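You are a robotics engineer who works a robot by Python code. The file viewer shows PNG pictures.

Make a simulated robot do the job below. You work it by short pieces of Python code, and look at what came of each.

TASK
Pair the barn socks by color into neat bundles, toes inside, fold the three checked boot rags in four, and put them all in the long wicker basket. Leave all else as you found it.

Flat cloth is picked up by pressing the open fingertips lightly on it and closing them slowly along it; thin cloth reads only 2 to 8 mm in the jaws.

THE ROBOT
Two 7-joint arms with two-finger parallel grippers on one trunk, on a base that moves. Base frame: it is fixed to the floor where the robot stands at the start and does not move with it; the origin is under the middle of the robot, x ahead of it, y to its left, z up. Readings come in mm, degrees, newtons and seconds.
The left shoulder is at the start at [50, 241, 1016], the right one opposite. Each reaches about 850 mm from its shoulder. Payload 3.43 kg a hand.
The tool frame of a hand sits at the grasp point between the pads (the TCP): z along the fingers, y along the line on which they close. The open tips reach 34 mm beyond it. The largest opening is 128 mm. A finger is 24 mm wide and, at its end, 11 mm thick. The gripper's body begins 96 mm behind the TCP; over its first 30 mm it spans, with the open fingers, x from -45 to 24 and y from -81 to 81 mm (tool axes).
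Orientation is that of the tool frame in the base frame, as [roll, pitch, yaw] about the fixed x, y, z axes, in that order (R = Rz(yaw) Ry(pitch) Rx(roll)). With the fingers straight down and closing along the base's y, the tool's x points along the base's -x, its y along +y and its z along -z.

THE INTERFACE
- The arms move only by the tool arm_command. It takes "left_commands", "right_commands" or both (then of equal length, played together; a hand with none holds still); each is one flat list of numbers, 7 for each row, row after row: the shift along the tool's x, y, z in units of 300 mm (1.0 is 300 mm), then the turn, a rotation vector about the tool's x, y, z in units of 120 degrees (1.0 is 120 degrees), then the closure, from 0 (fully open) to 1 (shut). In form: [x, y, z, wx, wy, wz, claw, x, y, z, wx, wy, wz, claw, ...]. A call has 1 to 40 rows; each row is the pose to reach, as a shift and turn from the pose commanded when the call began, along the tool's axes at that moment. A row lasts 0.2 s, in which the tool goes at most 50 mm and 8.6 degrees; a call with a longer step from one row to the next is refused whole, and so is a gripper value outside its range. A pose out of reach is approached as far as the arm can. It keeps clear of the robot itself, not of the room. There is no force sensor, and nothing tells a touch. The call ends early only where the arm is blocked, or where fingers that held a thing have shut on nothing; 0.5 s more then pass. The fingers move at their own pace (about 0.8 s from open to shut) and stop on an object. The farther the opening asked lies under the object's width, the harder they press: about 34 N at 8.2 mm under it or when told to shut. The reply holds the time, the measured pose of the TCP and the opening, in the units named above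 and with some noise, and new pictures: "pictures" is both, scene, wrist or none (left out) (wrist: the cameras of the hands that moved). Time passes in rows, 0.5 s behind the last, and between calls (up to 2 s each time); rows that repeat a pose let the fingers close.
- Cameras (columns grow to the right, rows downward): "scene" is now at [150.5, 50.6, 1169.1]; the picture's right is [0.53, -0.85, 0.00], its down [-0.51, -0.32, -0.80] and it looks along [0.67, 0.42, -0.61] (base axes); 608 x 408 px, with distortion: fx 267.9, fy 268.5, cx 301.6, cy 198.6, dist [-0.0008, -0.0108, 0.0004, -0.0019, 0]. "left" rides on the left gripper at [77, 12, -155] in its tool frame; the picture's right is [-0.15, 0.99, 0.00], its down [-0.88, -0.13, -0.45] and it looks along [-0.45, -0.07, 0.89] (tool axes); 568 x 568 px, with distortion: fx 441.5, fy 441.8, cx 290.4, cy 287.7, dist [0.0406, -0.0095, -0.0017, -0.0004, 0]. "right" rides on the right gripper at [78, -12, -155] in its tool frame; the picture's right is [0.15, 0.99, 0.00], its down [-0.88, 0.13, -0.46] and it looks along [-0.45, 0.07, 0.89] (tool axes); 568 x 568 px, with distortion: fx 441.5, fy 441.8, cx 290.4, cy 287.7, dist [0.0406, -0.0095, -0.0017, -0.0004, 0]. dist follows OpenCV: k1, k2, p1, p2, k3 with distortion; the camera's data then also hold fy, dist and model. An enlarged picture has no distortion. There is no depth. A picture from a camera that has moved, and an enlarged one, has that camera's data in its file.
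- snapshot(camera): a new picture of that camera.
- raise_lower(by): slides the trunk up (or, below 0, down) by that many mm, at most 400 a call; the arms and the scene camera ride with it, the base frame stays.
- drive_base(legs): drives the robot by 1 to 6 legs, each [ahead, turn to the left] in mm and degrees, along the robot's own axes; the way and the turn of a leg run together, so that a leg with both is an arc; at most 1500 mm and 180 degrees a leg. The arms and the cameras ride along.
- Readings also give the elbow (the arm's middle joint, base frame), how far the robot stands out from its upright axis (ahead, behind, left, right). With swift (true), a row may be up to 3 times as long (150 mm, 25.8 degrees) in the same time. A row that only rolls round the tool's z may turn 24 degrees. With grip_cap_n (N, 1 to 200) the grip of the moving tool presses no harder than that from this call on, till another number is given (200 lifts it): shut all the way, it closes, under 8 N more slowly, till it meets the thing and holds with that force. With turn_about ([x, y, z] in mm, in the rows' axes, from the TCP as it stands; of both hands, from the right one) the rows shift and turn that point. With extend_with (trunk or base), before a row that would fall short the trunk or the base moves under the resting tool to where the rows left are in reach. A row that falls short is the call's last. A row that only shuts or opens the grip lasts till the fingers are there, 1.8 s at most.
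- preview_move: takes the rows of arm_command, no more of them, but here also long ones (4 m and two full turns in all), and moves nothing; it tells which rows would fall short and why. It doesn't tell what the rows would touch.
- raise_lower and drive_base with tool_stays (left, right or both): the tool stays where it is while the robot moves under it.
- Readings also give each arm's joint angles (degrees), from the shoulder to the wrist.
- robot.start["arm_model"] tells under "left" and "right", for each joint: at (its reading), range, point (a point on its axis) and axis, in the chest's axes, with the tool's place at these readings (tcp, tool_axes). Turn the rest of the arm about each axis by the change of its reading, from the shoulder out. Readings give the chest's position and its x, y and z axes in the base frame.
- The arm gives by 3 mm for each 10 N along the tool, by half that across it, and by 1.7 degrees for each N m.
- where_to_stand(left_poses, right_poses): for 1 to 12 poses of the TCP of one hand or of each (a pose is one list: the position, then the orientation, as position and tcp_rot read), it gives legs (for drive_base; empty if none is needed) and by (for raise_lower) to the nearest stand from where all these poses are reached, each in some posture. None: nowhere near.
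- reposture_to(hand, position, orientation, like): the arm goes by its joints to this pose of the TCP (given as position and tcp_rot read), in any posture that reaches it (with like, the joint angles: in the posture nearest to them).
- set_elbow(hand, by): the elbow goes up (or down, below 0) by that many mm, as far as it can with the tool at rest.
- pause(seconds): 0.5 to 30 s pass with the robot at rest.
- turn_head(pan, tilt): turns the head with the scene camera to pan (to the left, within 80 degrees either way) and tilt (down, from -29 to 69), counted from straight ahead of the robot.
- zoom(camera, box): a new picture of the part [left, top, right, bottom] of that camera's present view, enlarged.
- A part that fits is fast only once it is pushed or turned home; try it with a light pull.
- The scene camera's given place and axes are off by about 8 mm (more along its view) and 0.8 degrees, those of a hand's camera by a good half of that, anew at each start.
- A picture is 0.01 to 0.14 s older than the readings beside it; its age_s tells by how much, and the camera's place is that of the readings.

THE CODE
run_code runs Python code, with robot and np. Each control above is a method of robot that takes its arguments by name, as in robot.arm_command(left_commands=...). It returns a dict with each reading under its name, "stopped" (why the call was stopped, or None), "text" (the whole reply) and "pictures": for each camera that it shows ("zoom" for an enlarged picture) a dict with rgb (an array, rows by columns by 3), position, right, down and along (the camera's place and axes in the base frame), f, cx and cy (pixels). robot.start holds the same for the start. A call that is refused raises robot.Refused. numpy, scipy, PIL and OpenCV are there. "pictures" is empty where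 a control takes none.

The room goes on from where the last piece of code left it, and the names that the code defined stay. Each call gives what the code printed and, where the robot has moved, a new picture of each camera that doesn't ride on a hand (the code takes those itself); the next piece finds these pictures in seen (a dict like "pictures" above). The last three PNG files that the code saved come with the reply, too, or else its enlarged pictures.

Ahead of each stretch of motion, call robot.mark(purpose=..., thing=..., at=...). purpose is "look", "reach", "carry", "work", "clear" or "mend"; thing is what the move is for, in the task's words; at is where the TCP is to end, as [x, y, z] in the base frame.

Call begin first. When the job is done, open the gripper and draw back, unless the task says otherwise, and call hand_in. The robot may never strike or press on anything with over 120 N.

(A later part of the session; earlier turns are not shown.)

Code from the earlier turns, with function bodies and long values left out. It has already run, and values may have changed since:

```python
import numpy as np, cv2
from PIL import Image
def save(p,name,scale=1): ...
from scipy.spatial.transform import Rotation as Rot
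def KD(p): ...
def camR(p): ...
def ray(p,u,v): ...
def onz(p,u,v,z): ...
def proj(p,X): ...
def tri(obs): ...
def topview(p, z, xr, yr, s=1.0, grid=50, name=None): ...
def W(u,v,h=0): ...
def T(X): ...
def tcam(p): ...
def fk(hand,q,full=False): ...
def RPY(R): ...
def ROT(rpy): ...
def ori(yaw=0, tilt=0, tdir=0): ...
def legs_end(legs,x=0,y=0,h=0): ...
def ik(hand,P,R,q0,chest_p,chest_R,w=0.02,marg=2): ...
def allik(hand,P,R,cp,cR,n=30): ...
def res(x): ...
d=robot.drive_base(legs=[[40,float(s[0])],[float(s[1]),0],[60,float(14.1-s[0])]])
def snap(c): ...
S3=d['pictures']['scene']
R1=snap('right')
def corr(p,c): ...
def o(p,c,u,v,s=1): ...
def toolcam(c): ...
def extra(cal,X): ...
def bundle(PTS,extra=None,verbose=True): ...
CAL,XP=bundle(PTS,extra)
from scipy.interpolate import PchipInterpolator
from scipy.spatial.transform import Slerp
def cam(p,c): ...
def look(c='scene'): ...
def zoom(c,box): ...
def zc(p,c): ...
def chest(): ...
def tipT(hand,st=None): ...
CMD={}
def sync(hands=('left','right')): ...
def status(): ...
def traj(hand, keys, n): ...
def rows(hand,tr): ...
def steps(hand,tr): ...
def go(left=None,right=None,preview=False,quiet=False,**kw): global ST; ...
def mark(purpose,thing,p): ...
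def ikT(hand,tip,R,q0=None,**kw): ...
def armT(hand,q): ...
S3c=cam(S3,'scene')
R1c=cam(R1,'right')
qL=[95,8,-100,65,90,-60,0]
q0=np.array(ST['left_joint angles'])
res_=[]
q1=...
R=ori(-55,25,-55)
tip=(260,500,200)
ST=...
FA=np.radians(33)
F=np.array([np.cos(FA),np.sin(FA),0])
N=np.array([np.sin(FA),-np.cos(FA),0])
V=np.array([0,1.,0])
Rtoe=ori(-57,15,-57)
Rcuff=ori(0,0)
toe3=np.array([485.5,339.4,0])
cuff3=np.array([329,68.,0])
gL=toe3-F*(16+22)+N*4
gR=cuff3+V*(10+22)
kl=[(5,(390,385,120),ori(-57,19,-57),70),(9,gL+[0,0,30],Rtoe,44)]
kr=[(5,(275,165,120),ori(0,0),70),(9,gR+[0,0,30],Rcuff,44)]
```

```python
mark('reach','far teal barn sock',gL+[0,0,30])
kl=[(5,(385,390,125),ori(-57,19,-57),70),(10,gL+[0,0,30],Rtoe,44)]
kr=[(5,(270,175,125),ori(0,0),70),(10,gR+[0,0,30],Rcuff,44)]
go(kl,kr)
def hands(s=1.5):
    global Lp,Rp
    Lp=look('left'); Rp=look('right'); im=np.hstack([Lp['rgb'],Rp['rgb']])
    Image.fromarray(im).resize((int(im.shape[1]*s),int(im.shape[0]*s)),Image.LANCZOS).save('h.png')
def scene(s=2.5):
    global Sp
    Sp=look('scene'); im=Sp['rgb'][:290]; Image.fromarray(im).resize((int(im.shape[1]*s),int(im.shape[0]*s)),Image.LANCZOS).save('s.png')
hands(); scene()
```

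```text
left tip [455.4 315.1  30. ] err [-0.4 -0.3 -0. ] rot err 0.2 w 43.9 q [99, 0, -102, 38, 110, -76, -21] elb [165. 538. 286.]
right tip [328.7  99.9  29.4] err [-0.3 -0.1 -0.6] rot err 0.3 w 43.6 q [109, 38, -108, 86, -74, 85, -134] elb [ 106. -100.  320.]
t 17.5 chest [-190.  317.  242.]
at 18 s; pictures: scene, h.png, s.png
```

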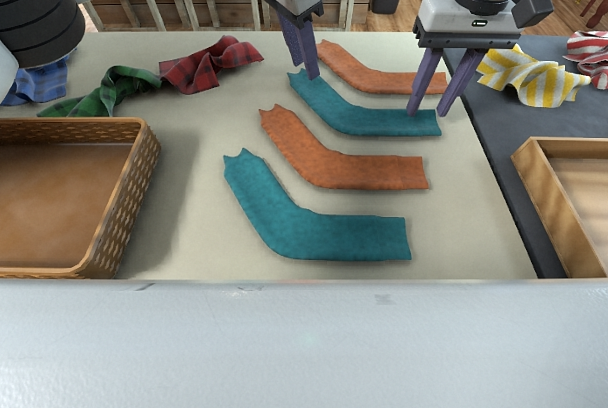

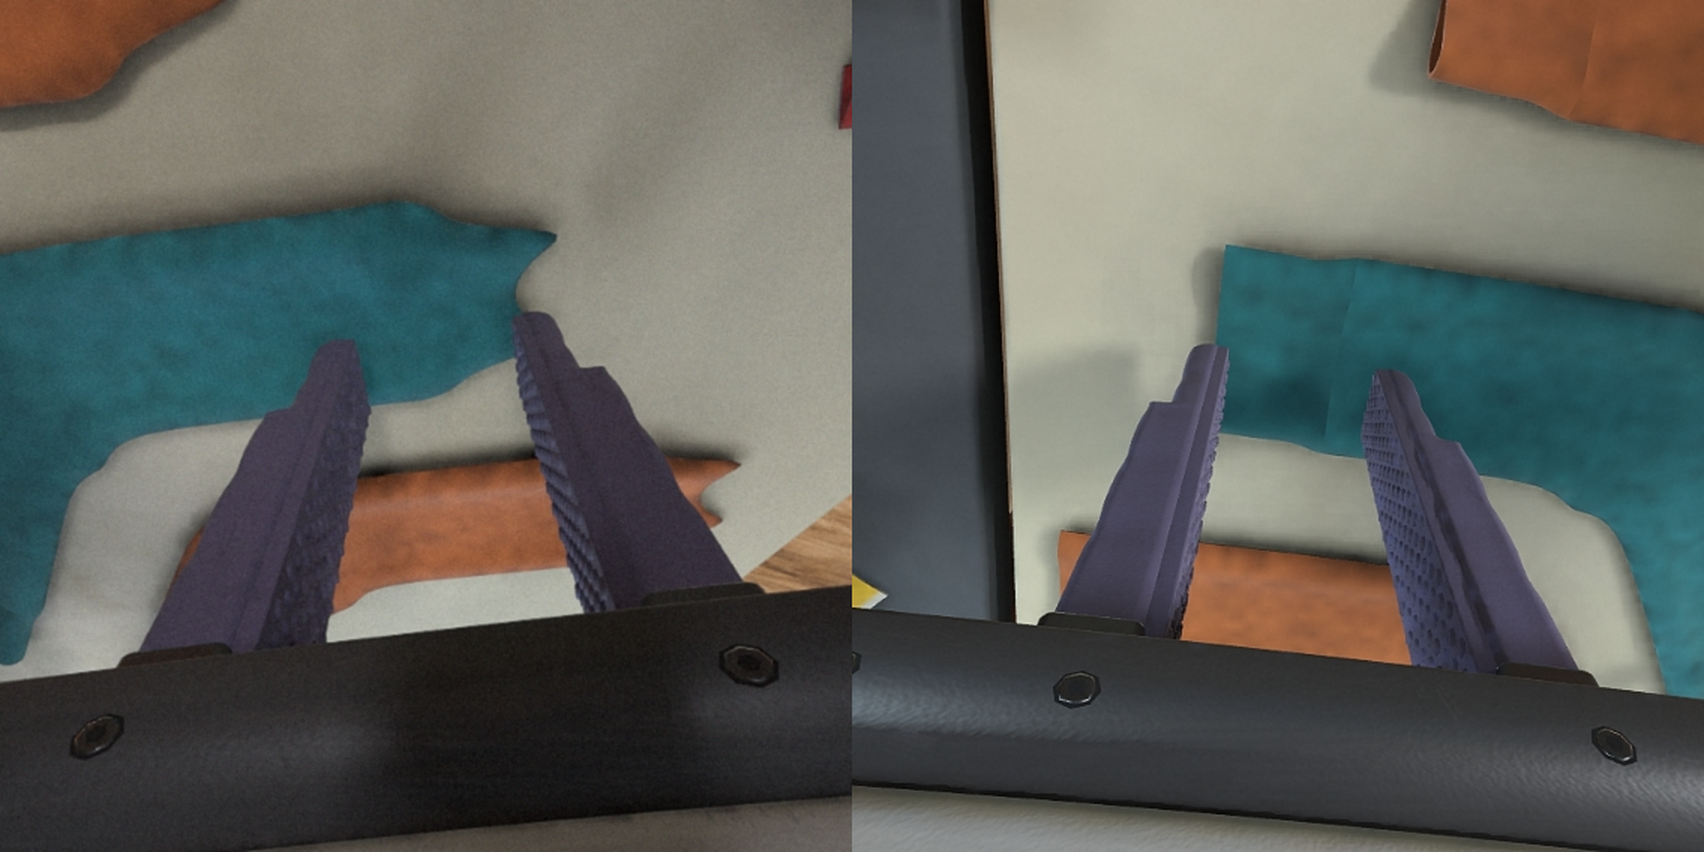

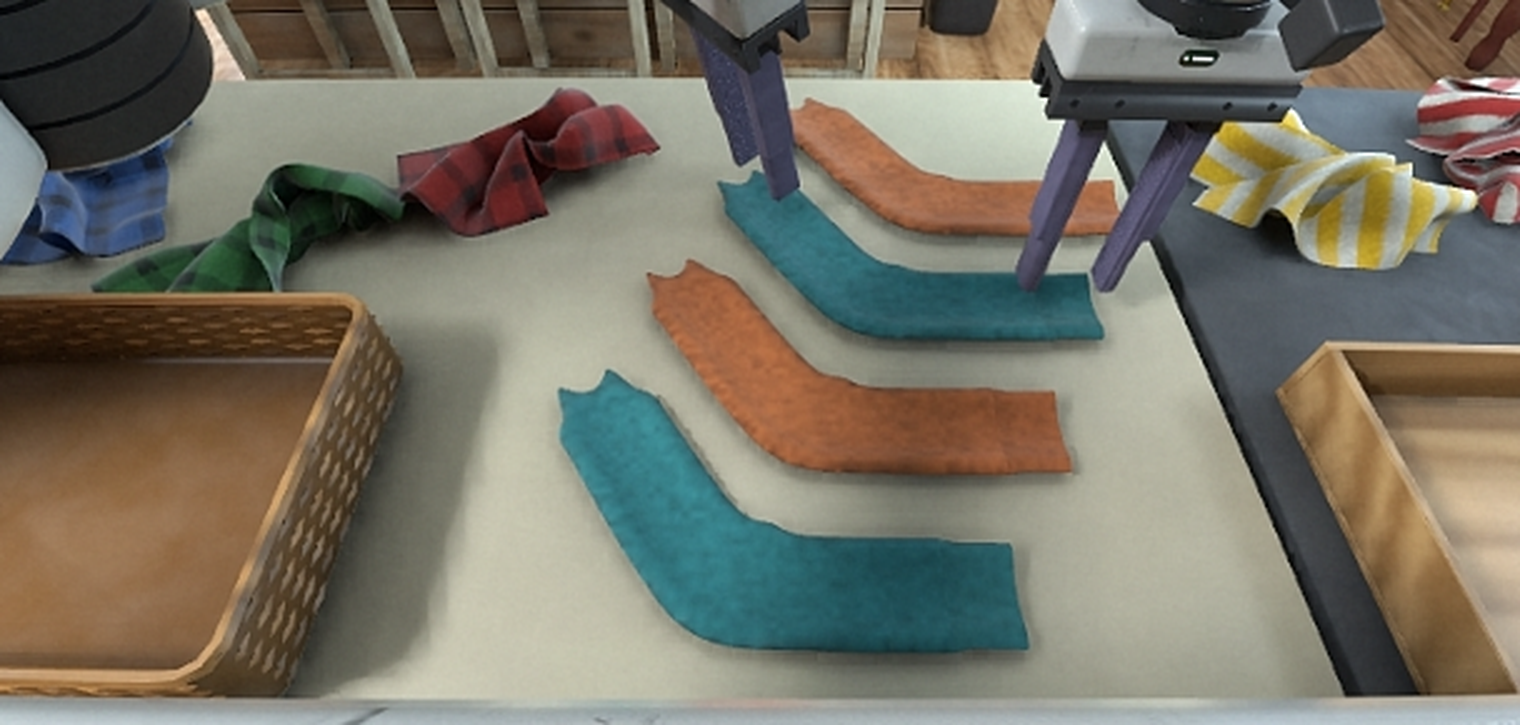

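```python
def hp(c,u,v,h=4,s=1.5):
    p=Lp if c=='left' else Rp
    if c=='right' and u>=568*s: u-=568*s
    return onz(p,(u+.5)/s-.5,(v+.5)/s-.5,h).round(1)
def sp(u,v,h=4,s=2.5): return onz(Sp,(u+.5)/s-.5,(v+.5)/s-.5,h).round(1)
print(hp('left',556,237,5),hp('right',1226,245,7),hp('right',1431,75,13))
print(tri([(Lp,556/1.5,237/1.5),(Sp,718/2.5,181/2.5),(R1c,441/1.5,630/1.5)]),tri([(Rp,(1226-852)/1.5,245/1.5),(Sp,1103/2.5,338/2.5),(R1c,38/1.5,365/1.5)]))
mark('reach','far teal barn sock',gL)
go([(2,gL+[0,0,10]),(4,gL+[0,0,3])],[(2,gR+[0,0,8]),(4,gR+[0,0,0])])
hands()
```

```text
[476. 354.   5.] [292.2  72.2   7. ] [239.1 122.4  13. ]
(array([475.8, 354.4,   5.8]), [0.1, 0.4, 0.3]) (array([291.5,  71.6,  10.1]), [0.9, 1.1, 1.3])
left tip [455.7 315.   11.7] err [-0.1 -0.4  8.7] rot err 0.7 w 43.8 q [98, 0, -105, 39, 112, -72, -21] elb [166. 540. 280.]
right tip [329.1  99.8   8.3] err [ 0.1 -0.2  8.3] rot err 0.2 w 43.6 q [107, 38, -109, 87, -76, 83, -134] elb [ 109. -101.  310.]
t 18.5 chest [-192.  317.  243.]
at 19 s; pictures: scene, h.png
```

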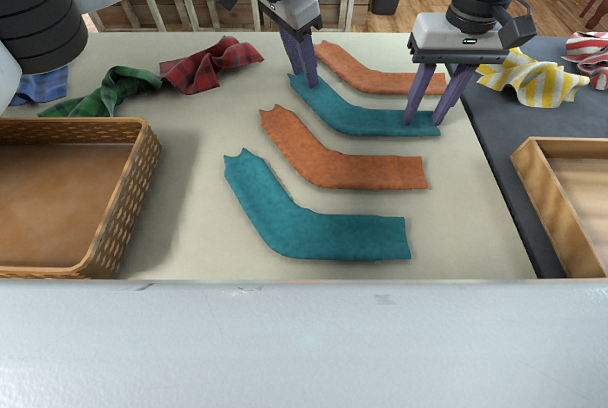

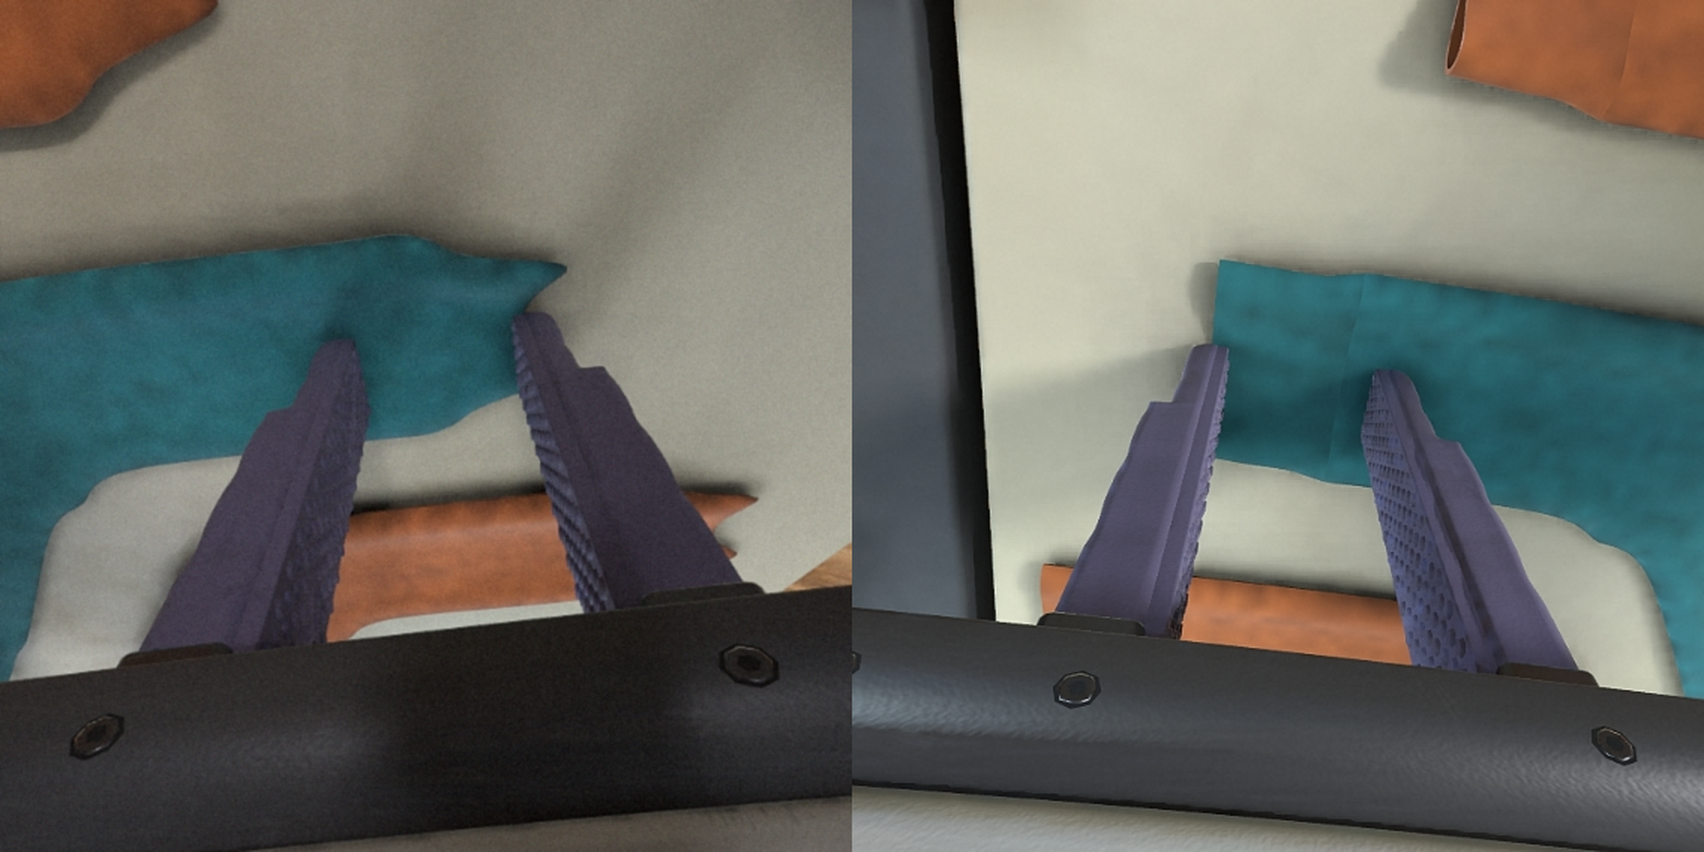

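```python
mark('reach','far teal barn sock',gL-F*15)
kl=[(1,gL+[0,0,9],None,44),(6,gL-F*14+[0,0,9],None,14),(7,gL-F*15+[0,0,9],None,0),(8,None,None,0)]
kr=[(1,gR+[0,0,5.5],None,44),(6,gR+V*14+[0,0,5.5],None,14),(7,gR+V*15+[0,0,5.5],None,0),(8,None,None,0)]
go(kl,kr); hands(); scene()
```

```text
left tip [442.9 306.6  11.9] err [-0.4 -0.6  2.9] rot err 0.2 w 4.3 q [99, 1, -105, 44, 111, -72, -17] elb [166. 547. 286.]
right tip [328.9 115.3   8.6] err [-0.1  0.3  3.1] rot err 0.5 w 4.3 q [107, 37, -108, 87, -76, 83, -132] elb [114. -93. 311.]
t 25.4 chest [-190.  317.  242.]
at 25 s; pictures: scene, h.png, s.png
```

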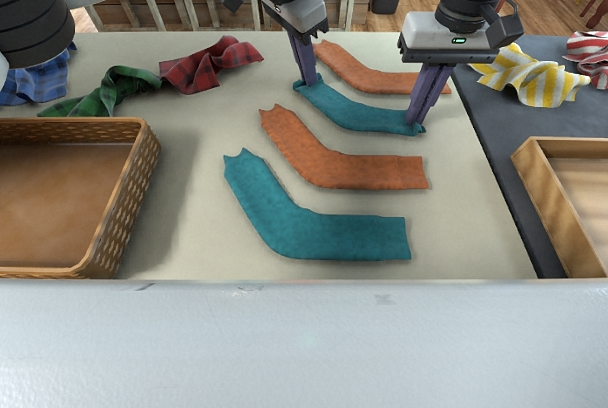

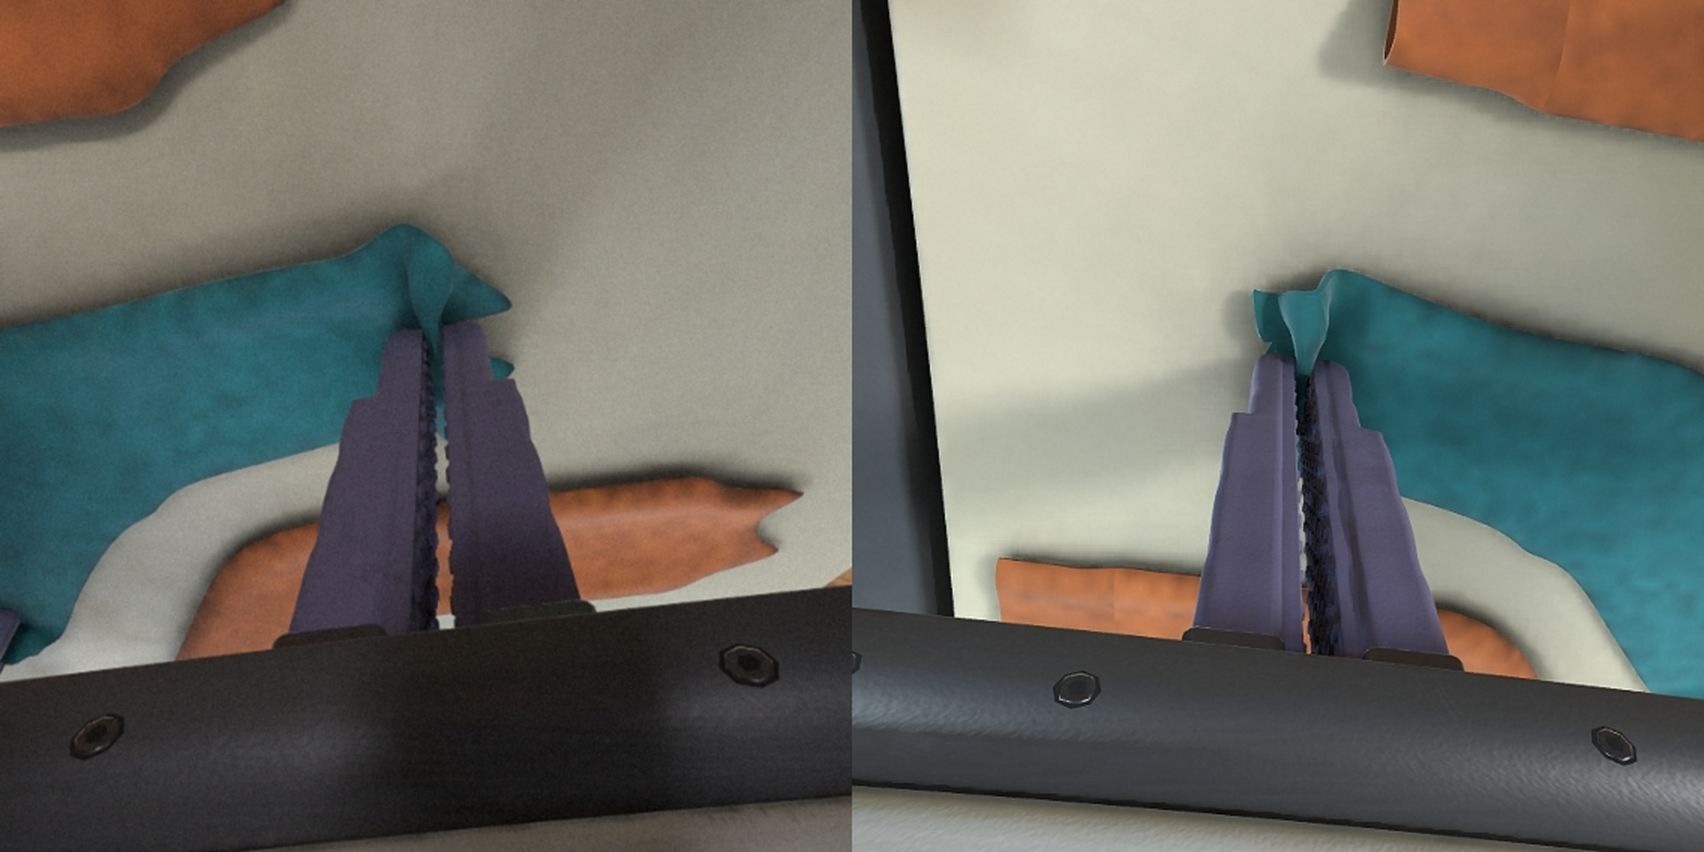

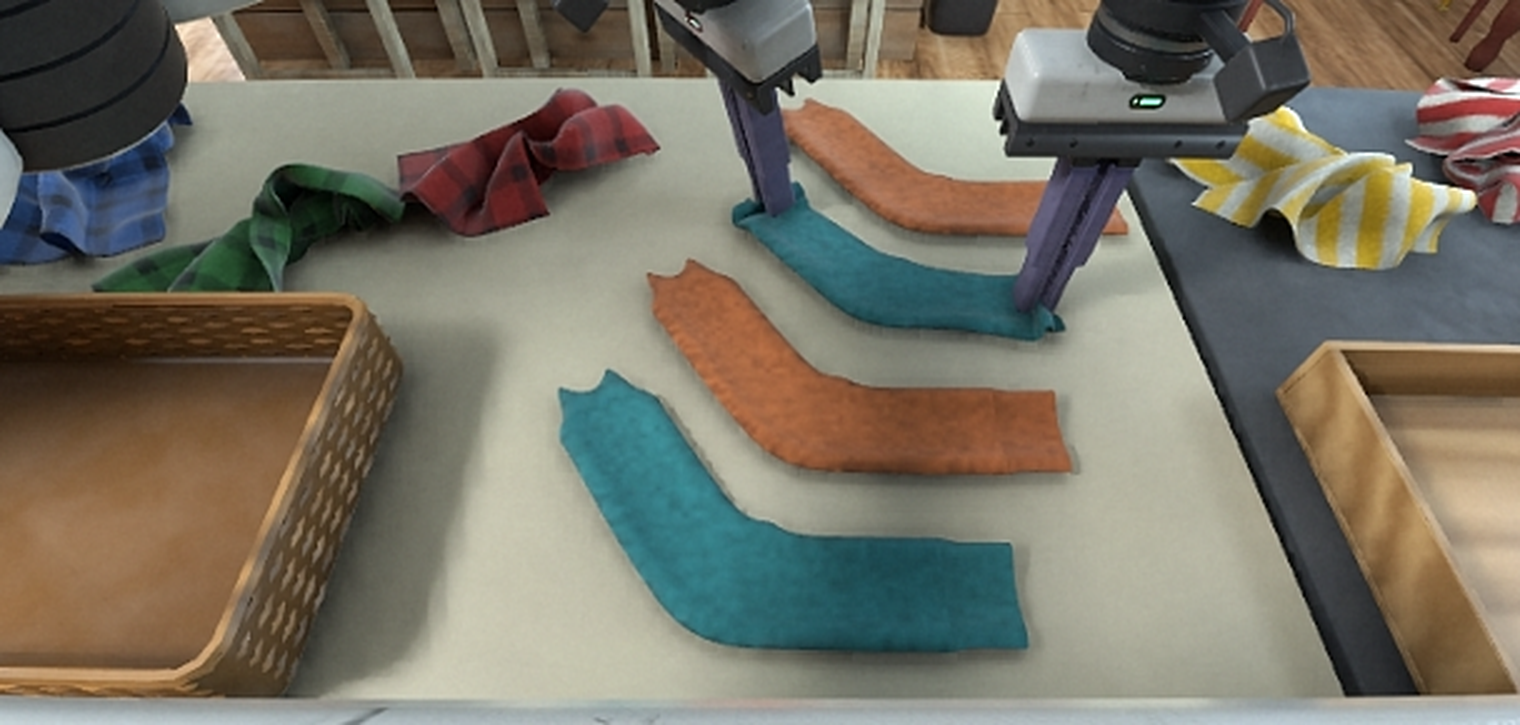

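```python
OFF=np.array([-232,102,0.]); pL=gL-F*19; pR=gR+V*19
mark('carry','teal barn sock onto its mate',pL+OFF+[-20,9,95])
def both(offs,RL=None,RR=None): 
    return [(k,pL+np.array(o_)+[0,0,3],RL) for k,o_ in offs],[(k,pR+np.array(o_),RR) for k,o_ in offs]
kl,kr=both([(4,[-8,3,75]),(8,OFF*0.5+[0,0,110]),(13,OFF+[-20,9,92])])
go(kl,kr); hands(); scene()
```

```text
left tip [187.9 415.5  94.8] err [-0.  -0.5 -0.2] rot err 0.2 w 3.1 q [123, 44, -103, 124, 110, -72, 20] elb [ 58. 760. 368.]
right tip [ 76.5 229.6  92.5] err [-0.5 -0.4  0.5] rot err 0.4 w 4.2 q [126, 31, -97, 131, -58, 80, -85] elb [ 86. -67. 403.]
t 28.5 chest [-190.  316.  242.]
at 29 s; pictures: scene, h.png, s.png
```

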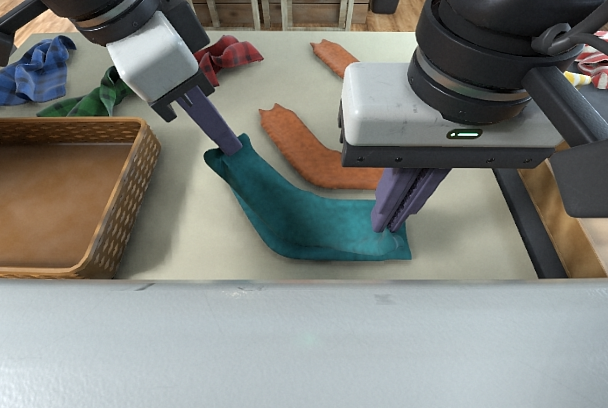

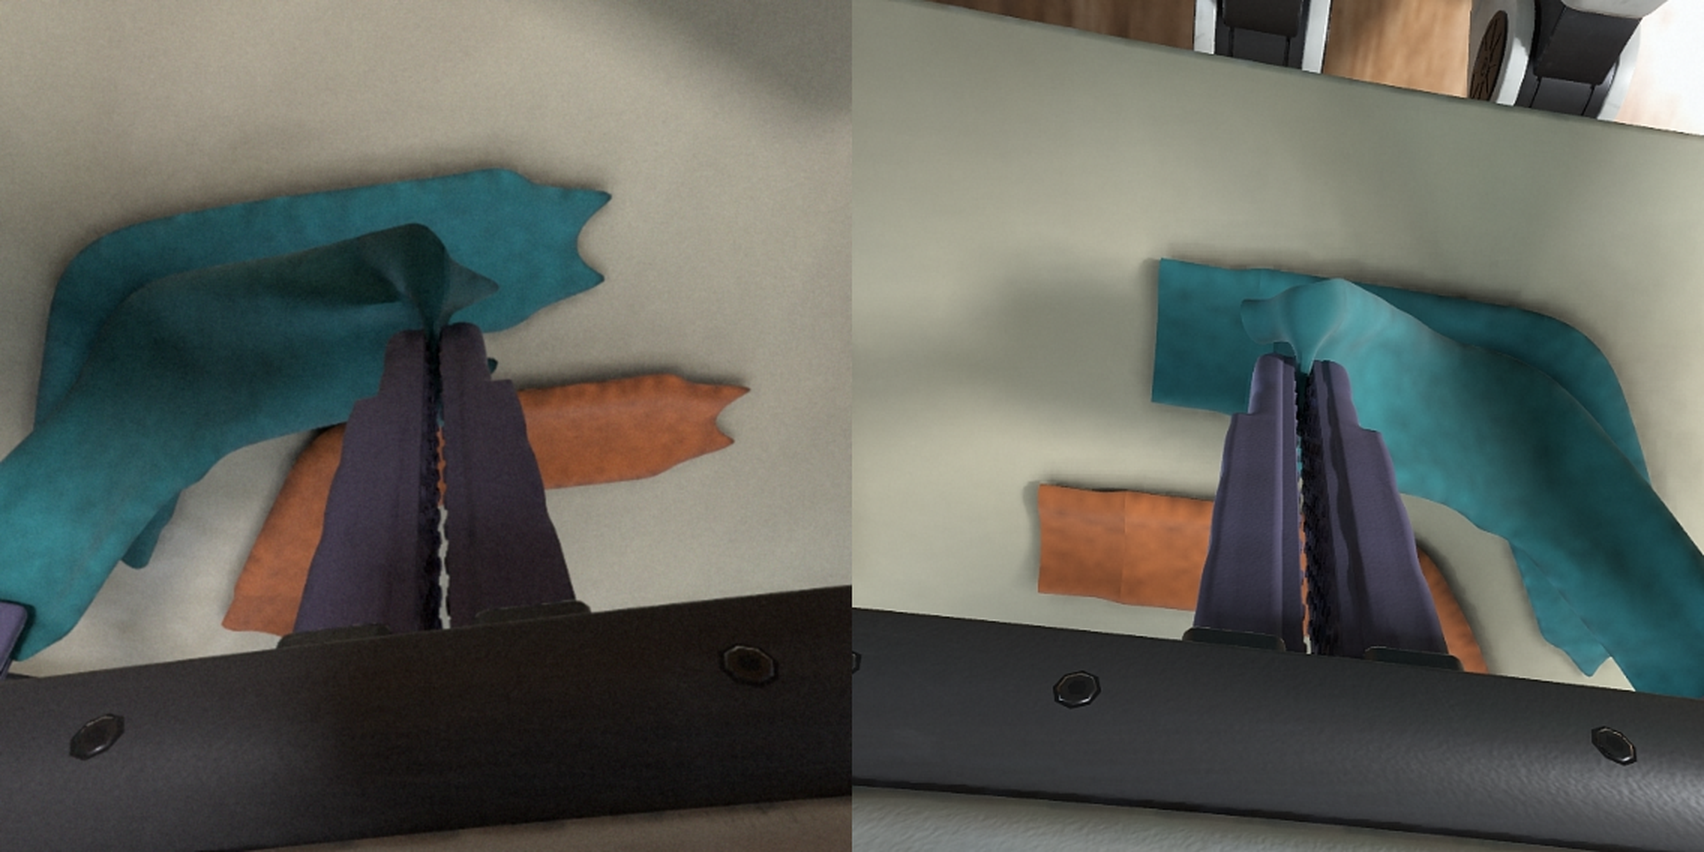

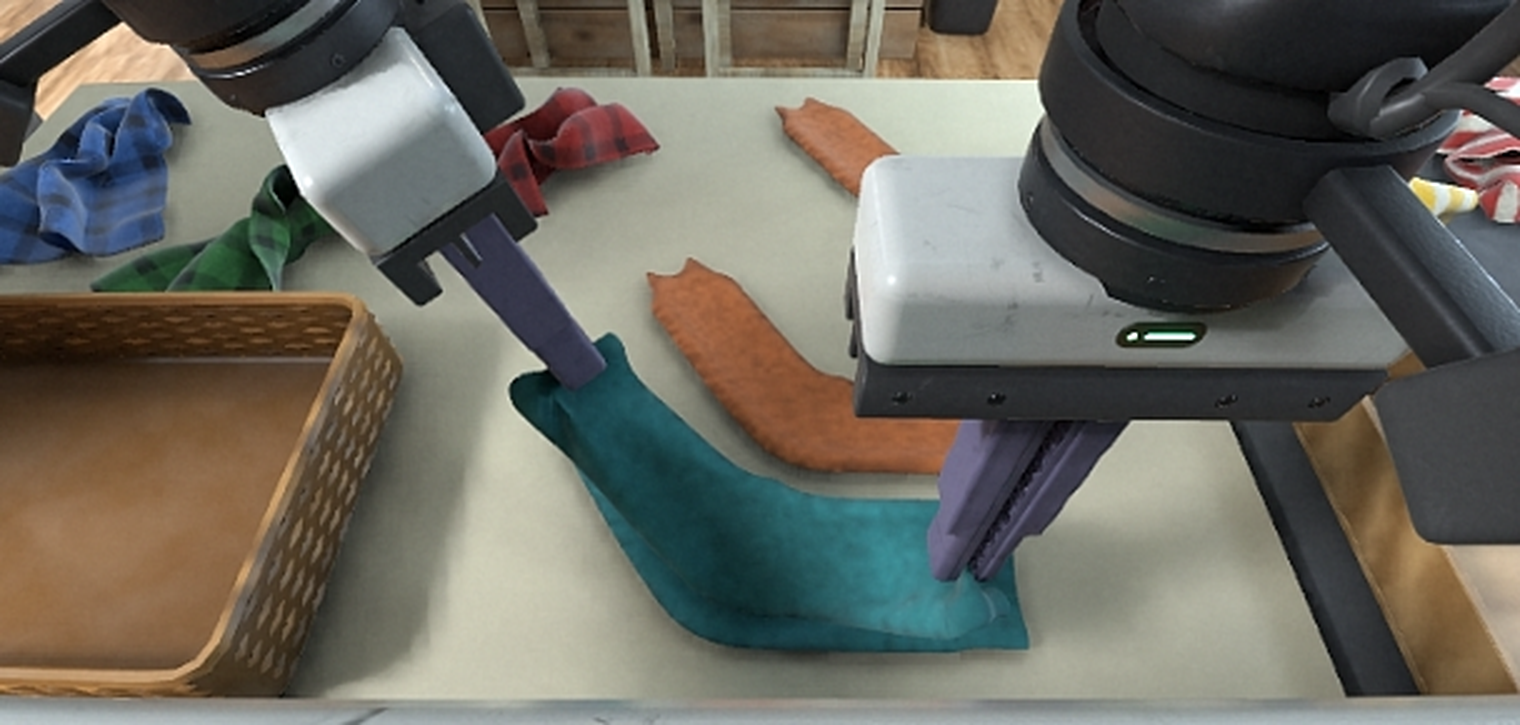

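```python
print(sp(668,598,30),sp(668,598,40),hp('left',135,285,30),hp('left',135,285,40),hp('right',1530,368,30),hp('right',1530,368,40),sp(680,628,8))
mark('carry','teal barn sock onto its mate',pL+OFF+[0,0,21])
kl,kr=both([(2,OFF+[-30,13,68]),(5,OFF+[-14,6,38]),(8,OFF+[0,0,18])])
go(kl,kr); hands(); scene()
```

```text
[ 82.3 367.1  30. ] [ 78.2 365.7  40. ] [ 95.3 362.3  30. ] [ 97.1 369.3  40. ] [ 79.5 324.8  30. ] [ 76.1 320.4  40. ] [ 73.5 362.3   8. ]
left tip [208.3 406.8  20.6] err [ 0.5 -0.2 -0.4] rot err 0.2 w 3.1 q [115, 41, -109, 123, 99, -64, 22] elb [ 85. 747. 339.]
right tip [ 96.4 221.6  17.9] err [-0.6  0.6 -0.1] rot err 0.3 w 4.2 q [118, 31, -107, 133, -72, 73, -84] elb [107. -68. 368.]
t 30.9 chest [-190.  317.  242.]
at 31 s; pictures: scene, h.png, s.png
```

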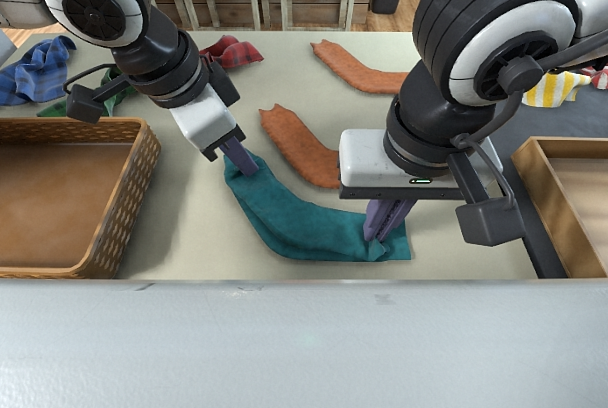

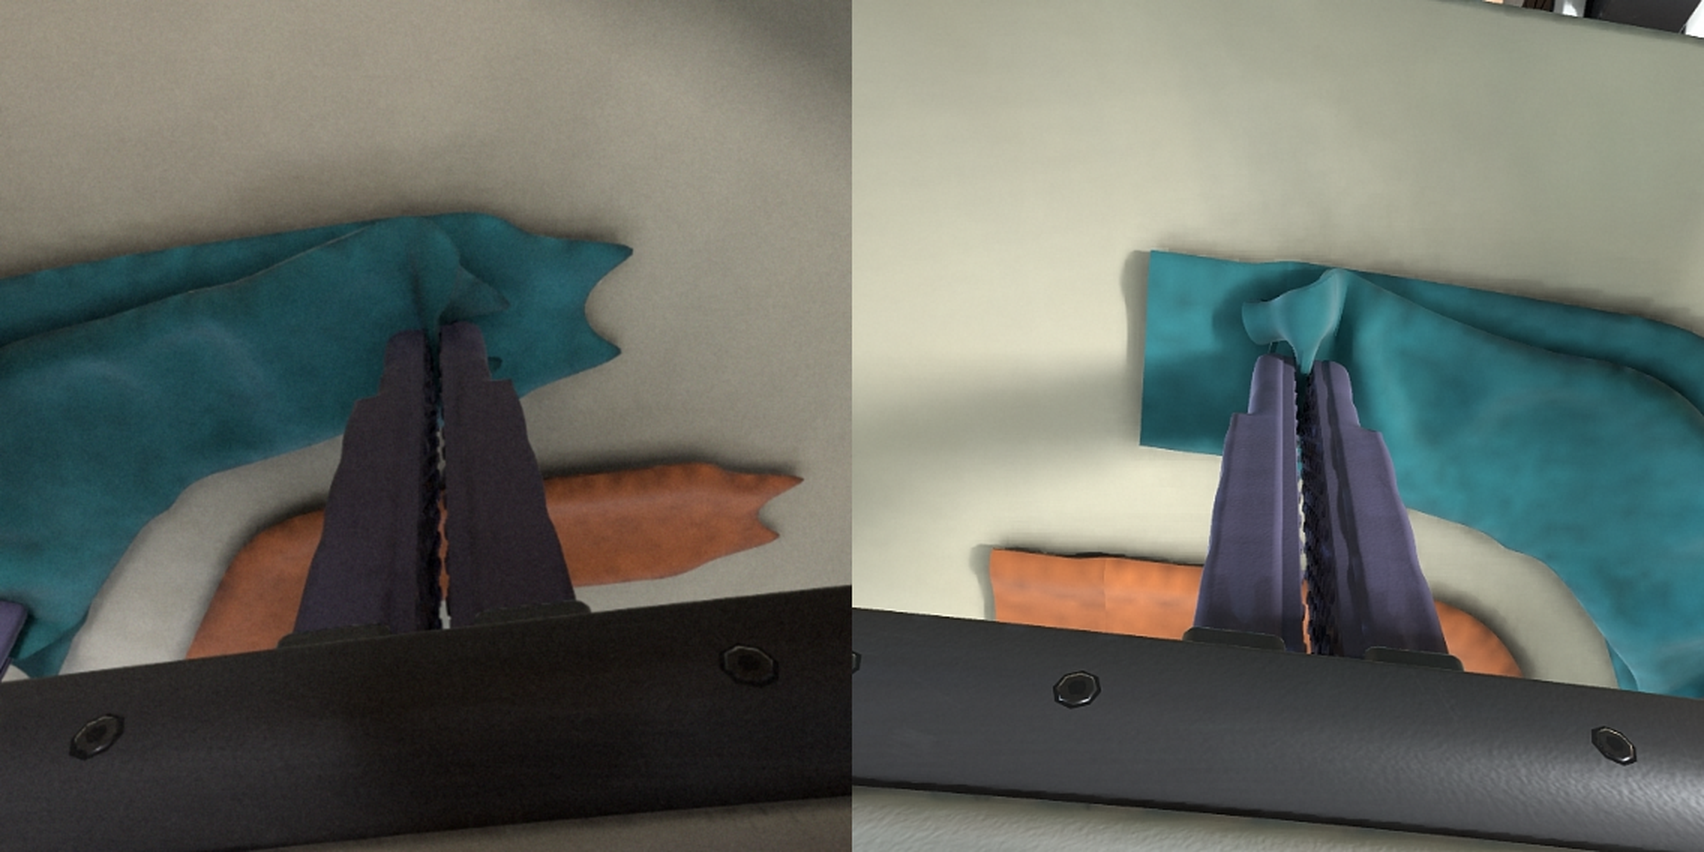

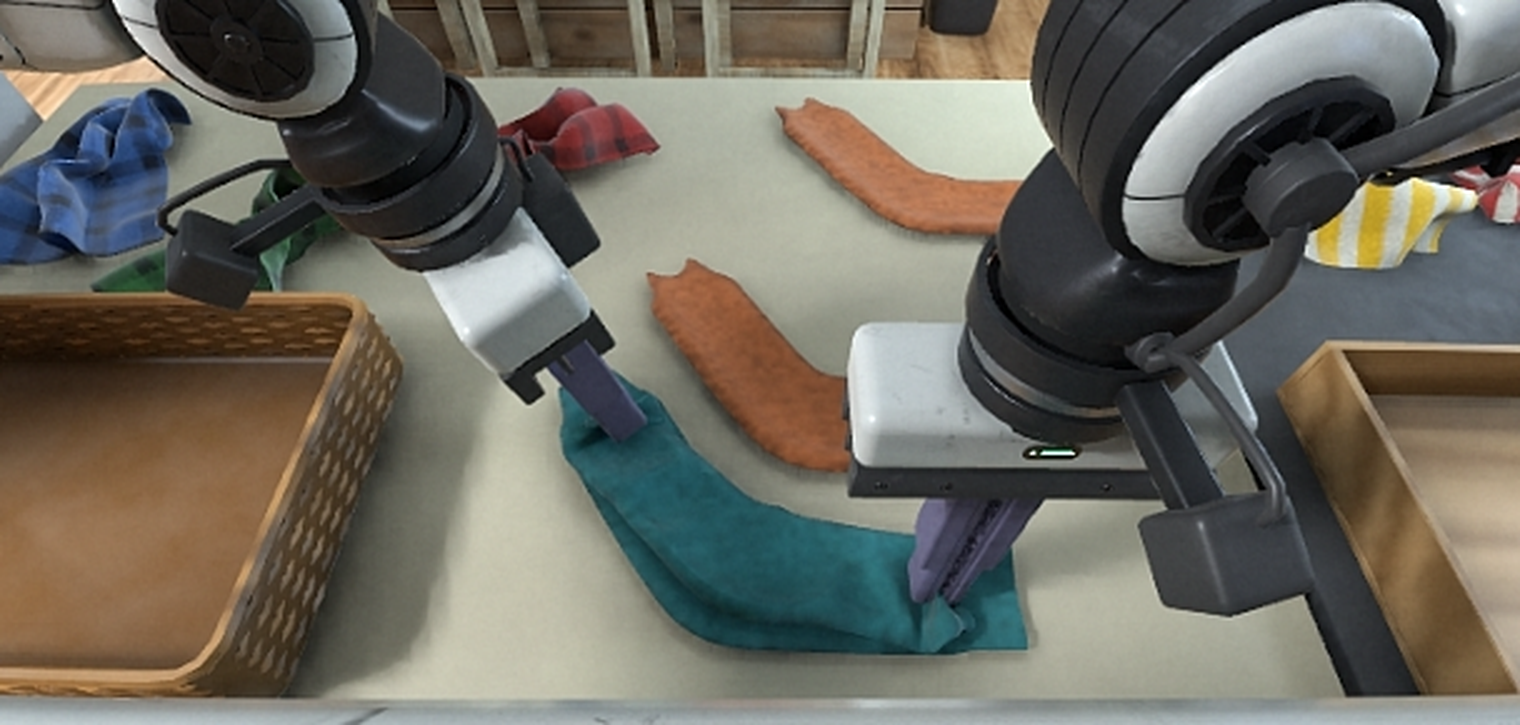

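```python
sh=np.array([-10,6,0.])
aL=CMD['left'][0]+sh; aR=CMD['right'][0]+sh
mark('clear','teal barn sock',aL+F*24+[0,0,45])
go([(2,aL+[0,0,2],None,0),(6,aL+F*18+[0,0,2],None,50),(9,aL+F*24+[0,0,45],None,56)],[(2,aR+[0,0,2],None,0),(6,aR-V*18+[0,0,2],None,50),(9,aR-V*30+[0,0,55],None,56)])
hands(); scene()
```

```text
left tip [217.9 425.7  66.3] err [-0.1 -0.4  0.3] rot err 0.2 w 56.6 q [119, 44, -107, 120, 106, -69, 15] elb [ 66. 762. 352.]
right tip [ 86.8 196.9  73.4] err [-0.2 -0.1  0.4] rot err 0.2 w 56.4 q [125, 39, -101, 134, -62, 80, -89] elb [  73. -101.  386.]
t 33.3 chest [-190.  316.  243.]
at 33 s; pictures: scene, h.png, s.png
```

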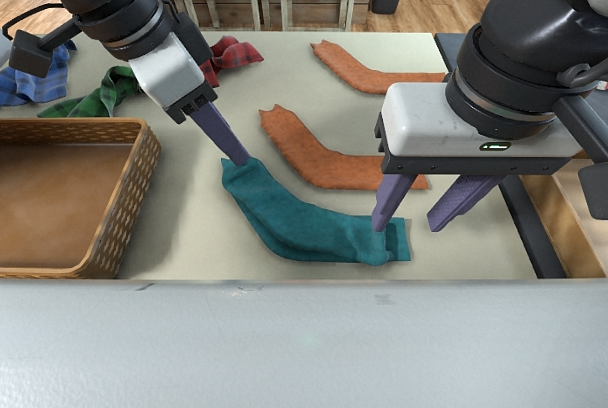

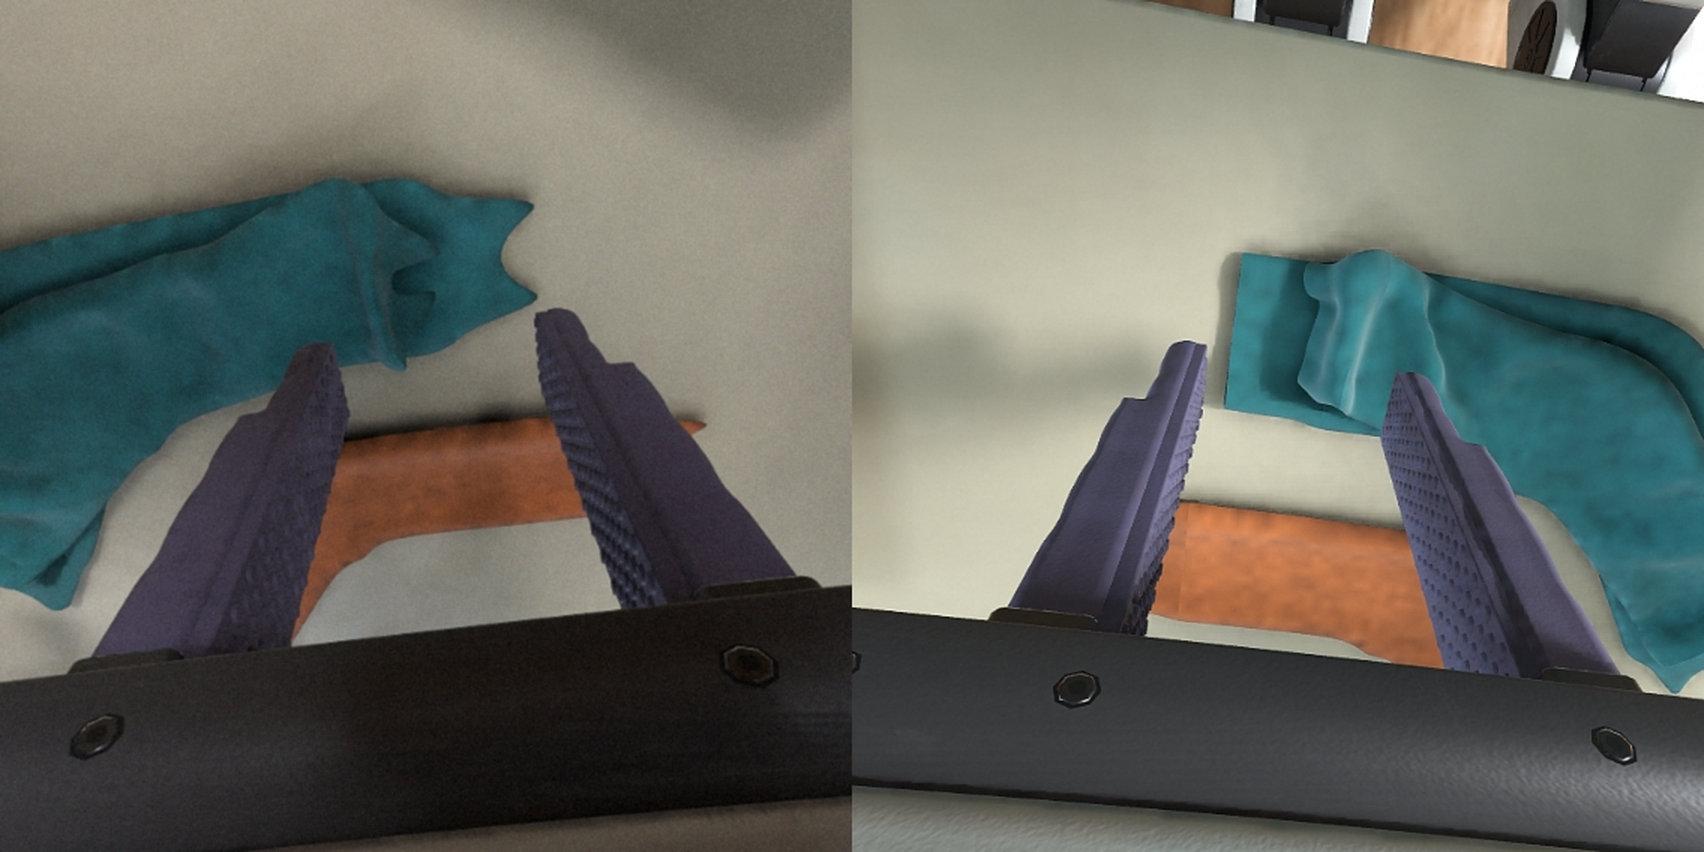

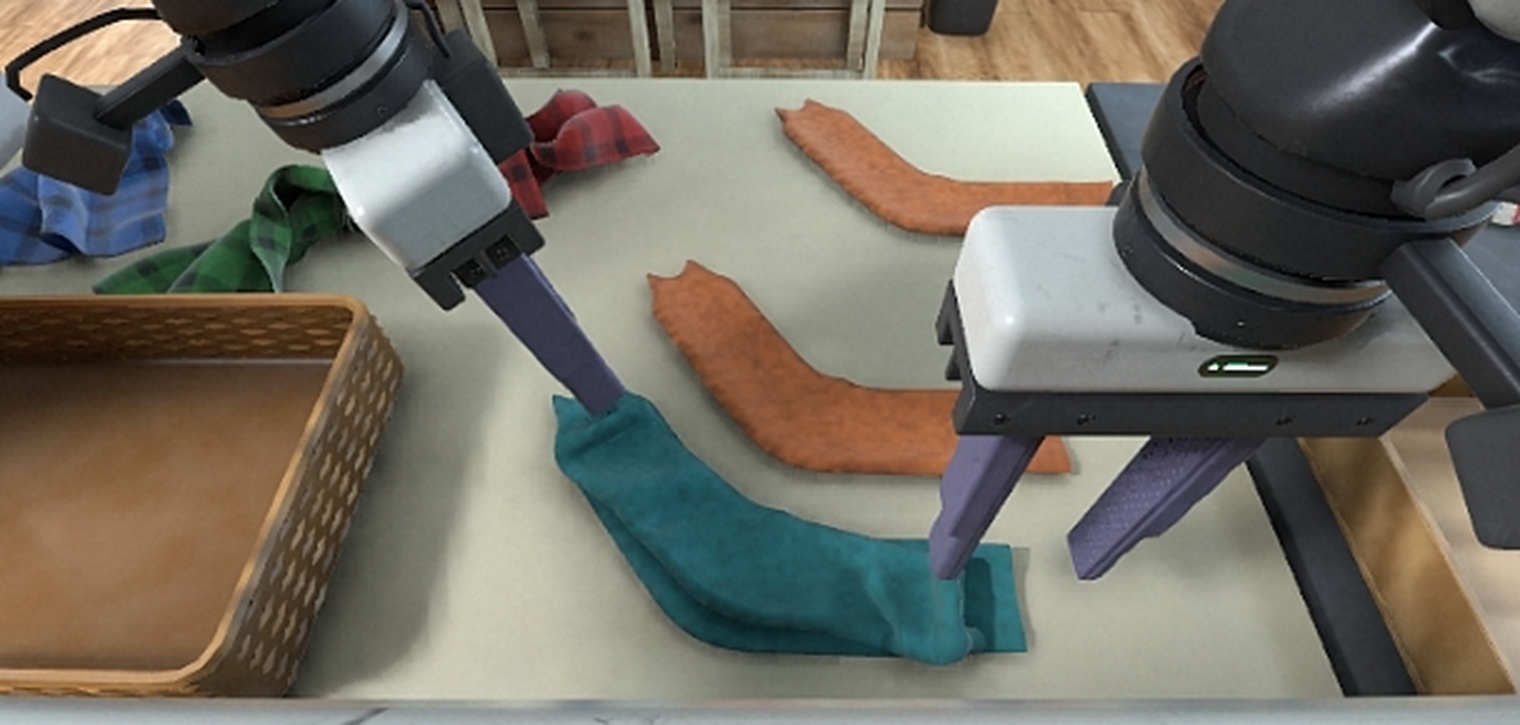

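```python
def zs(c,box,name,s=1.5):
    p=zoom(c,box); save(p,name,s); return p
za=zs('right',[230,140,430,320],'z1.png'); zb=zs('left',[170,90,380,270],'z2.png'); zc_=zs('scene',[210,140,430,280],'z3.png',2)
```

```text
at 33 s; pictures: z1.png, z2.png, z3.png
```

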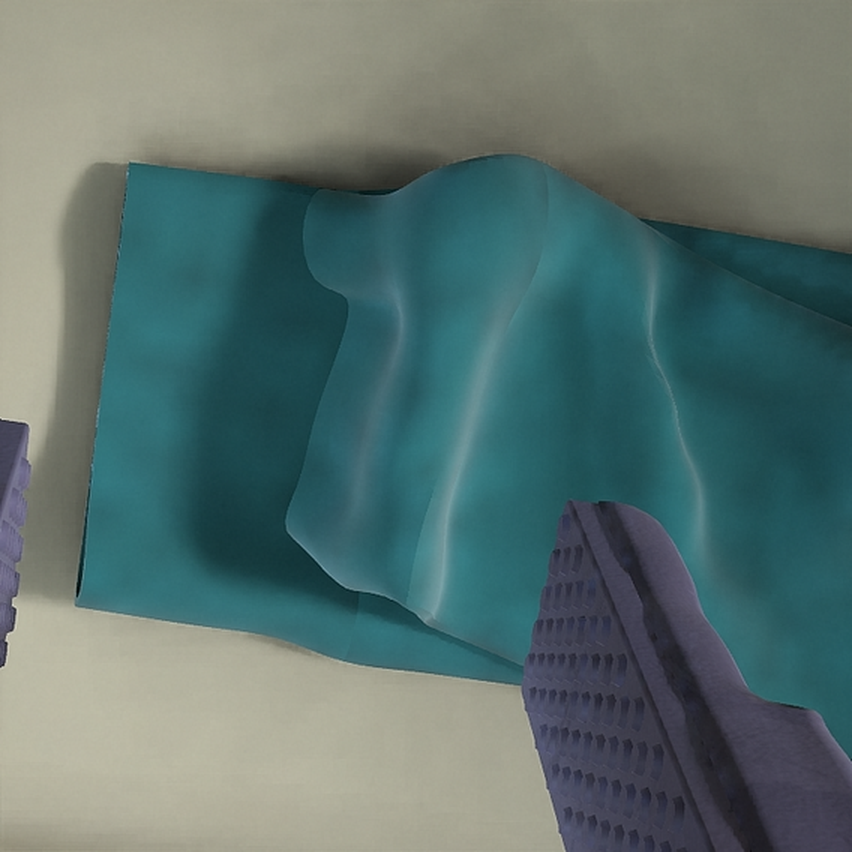

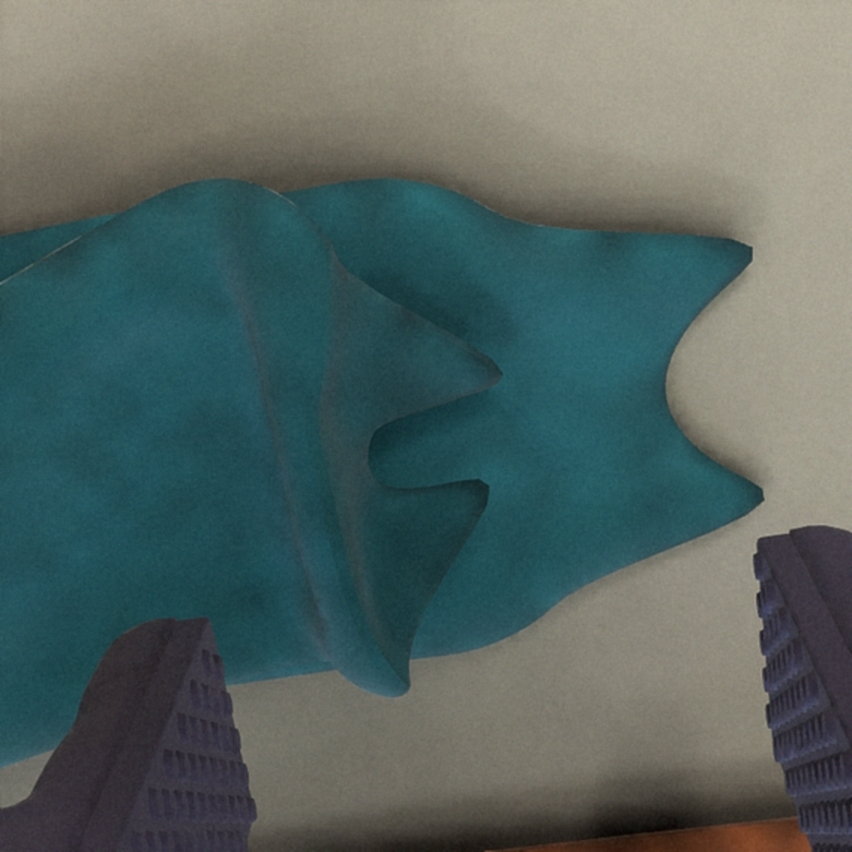

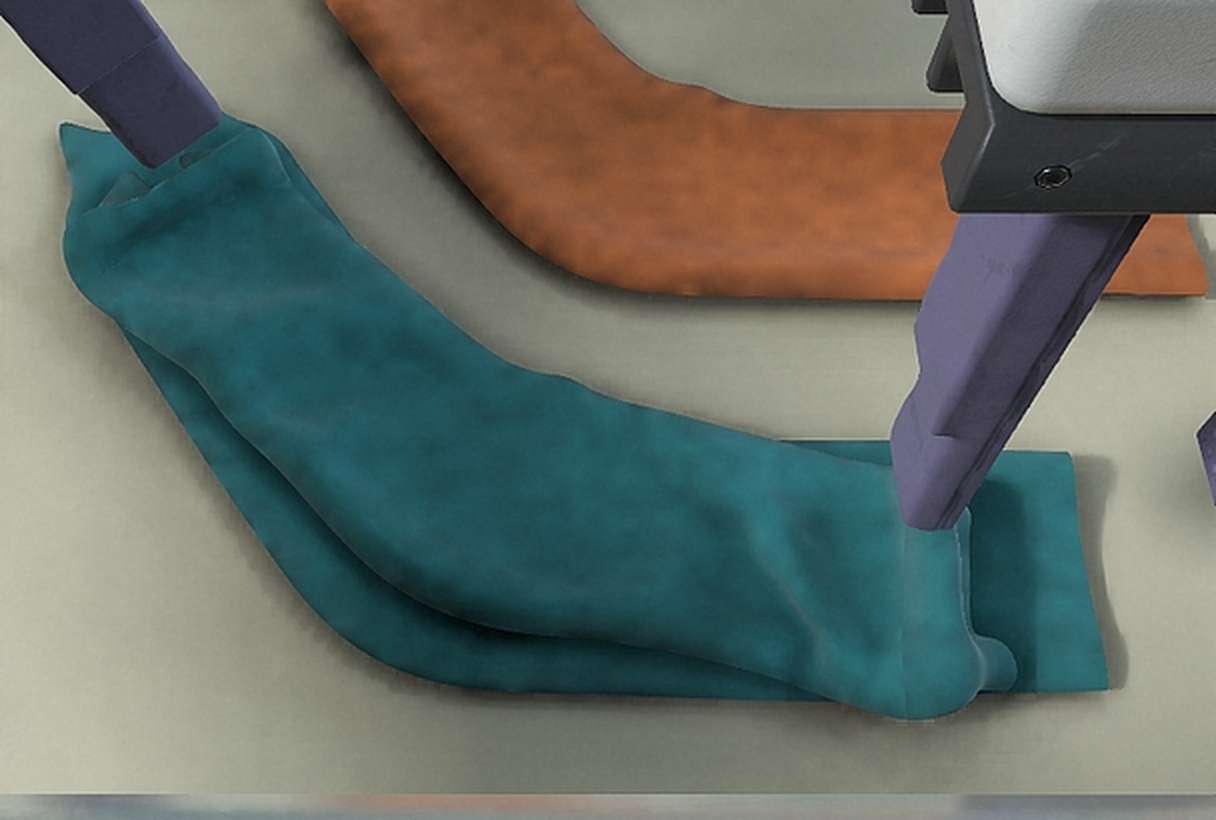

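```python
def zp(p,u,v,h,s=1.5): return onz(p,(u+.5)/s-.5,(v+.5)/s-.5,h).round(1)
def ob(p,u,v,s=1.5): return (p,(u+.5)/s-.5,(v+.5)/s-.5)
print('low horn a',tri([ob(zb,752,252),ob(zc_,62,123,2)]),'b',zp(zb,764,496,6))
print('top horn a',tri([ob(zb,502,374),ob(zc_,128,171,2)]),'b',zp(zb,489,487,18))
print('ridge',zp(zb,300,420,25),zp(zb,220,420,16))
print('cuff',tri([ob(za,129,163),ob(zc_,1107,689,2)]),tri([ob(za,315,190),ob(zc_,1008,690,2)]))
topview(zc_,12,(30,300),(140,500),3,name='t.png',grid=20)
```

```text
low horn a (array([239.9, 459.5,   7.1]), [0.5, 0.5]) b [260.  429.6   6. ]
top horn a (array([217.2, 434.7,  12.5]), [0.5, 0.5]) b [221.4 421.9  18. ]
ridge [194.8 424.7  25. ] [187.1 416.   16. ]
cuff (array([ 61.1, 172.9,   9.3]), [0.2, 0.2]) (array([ 60.6, 197.5,  10. ]), [0.4, 0.4])
at 33 s; pictures: t.png
```

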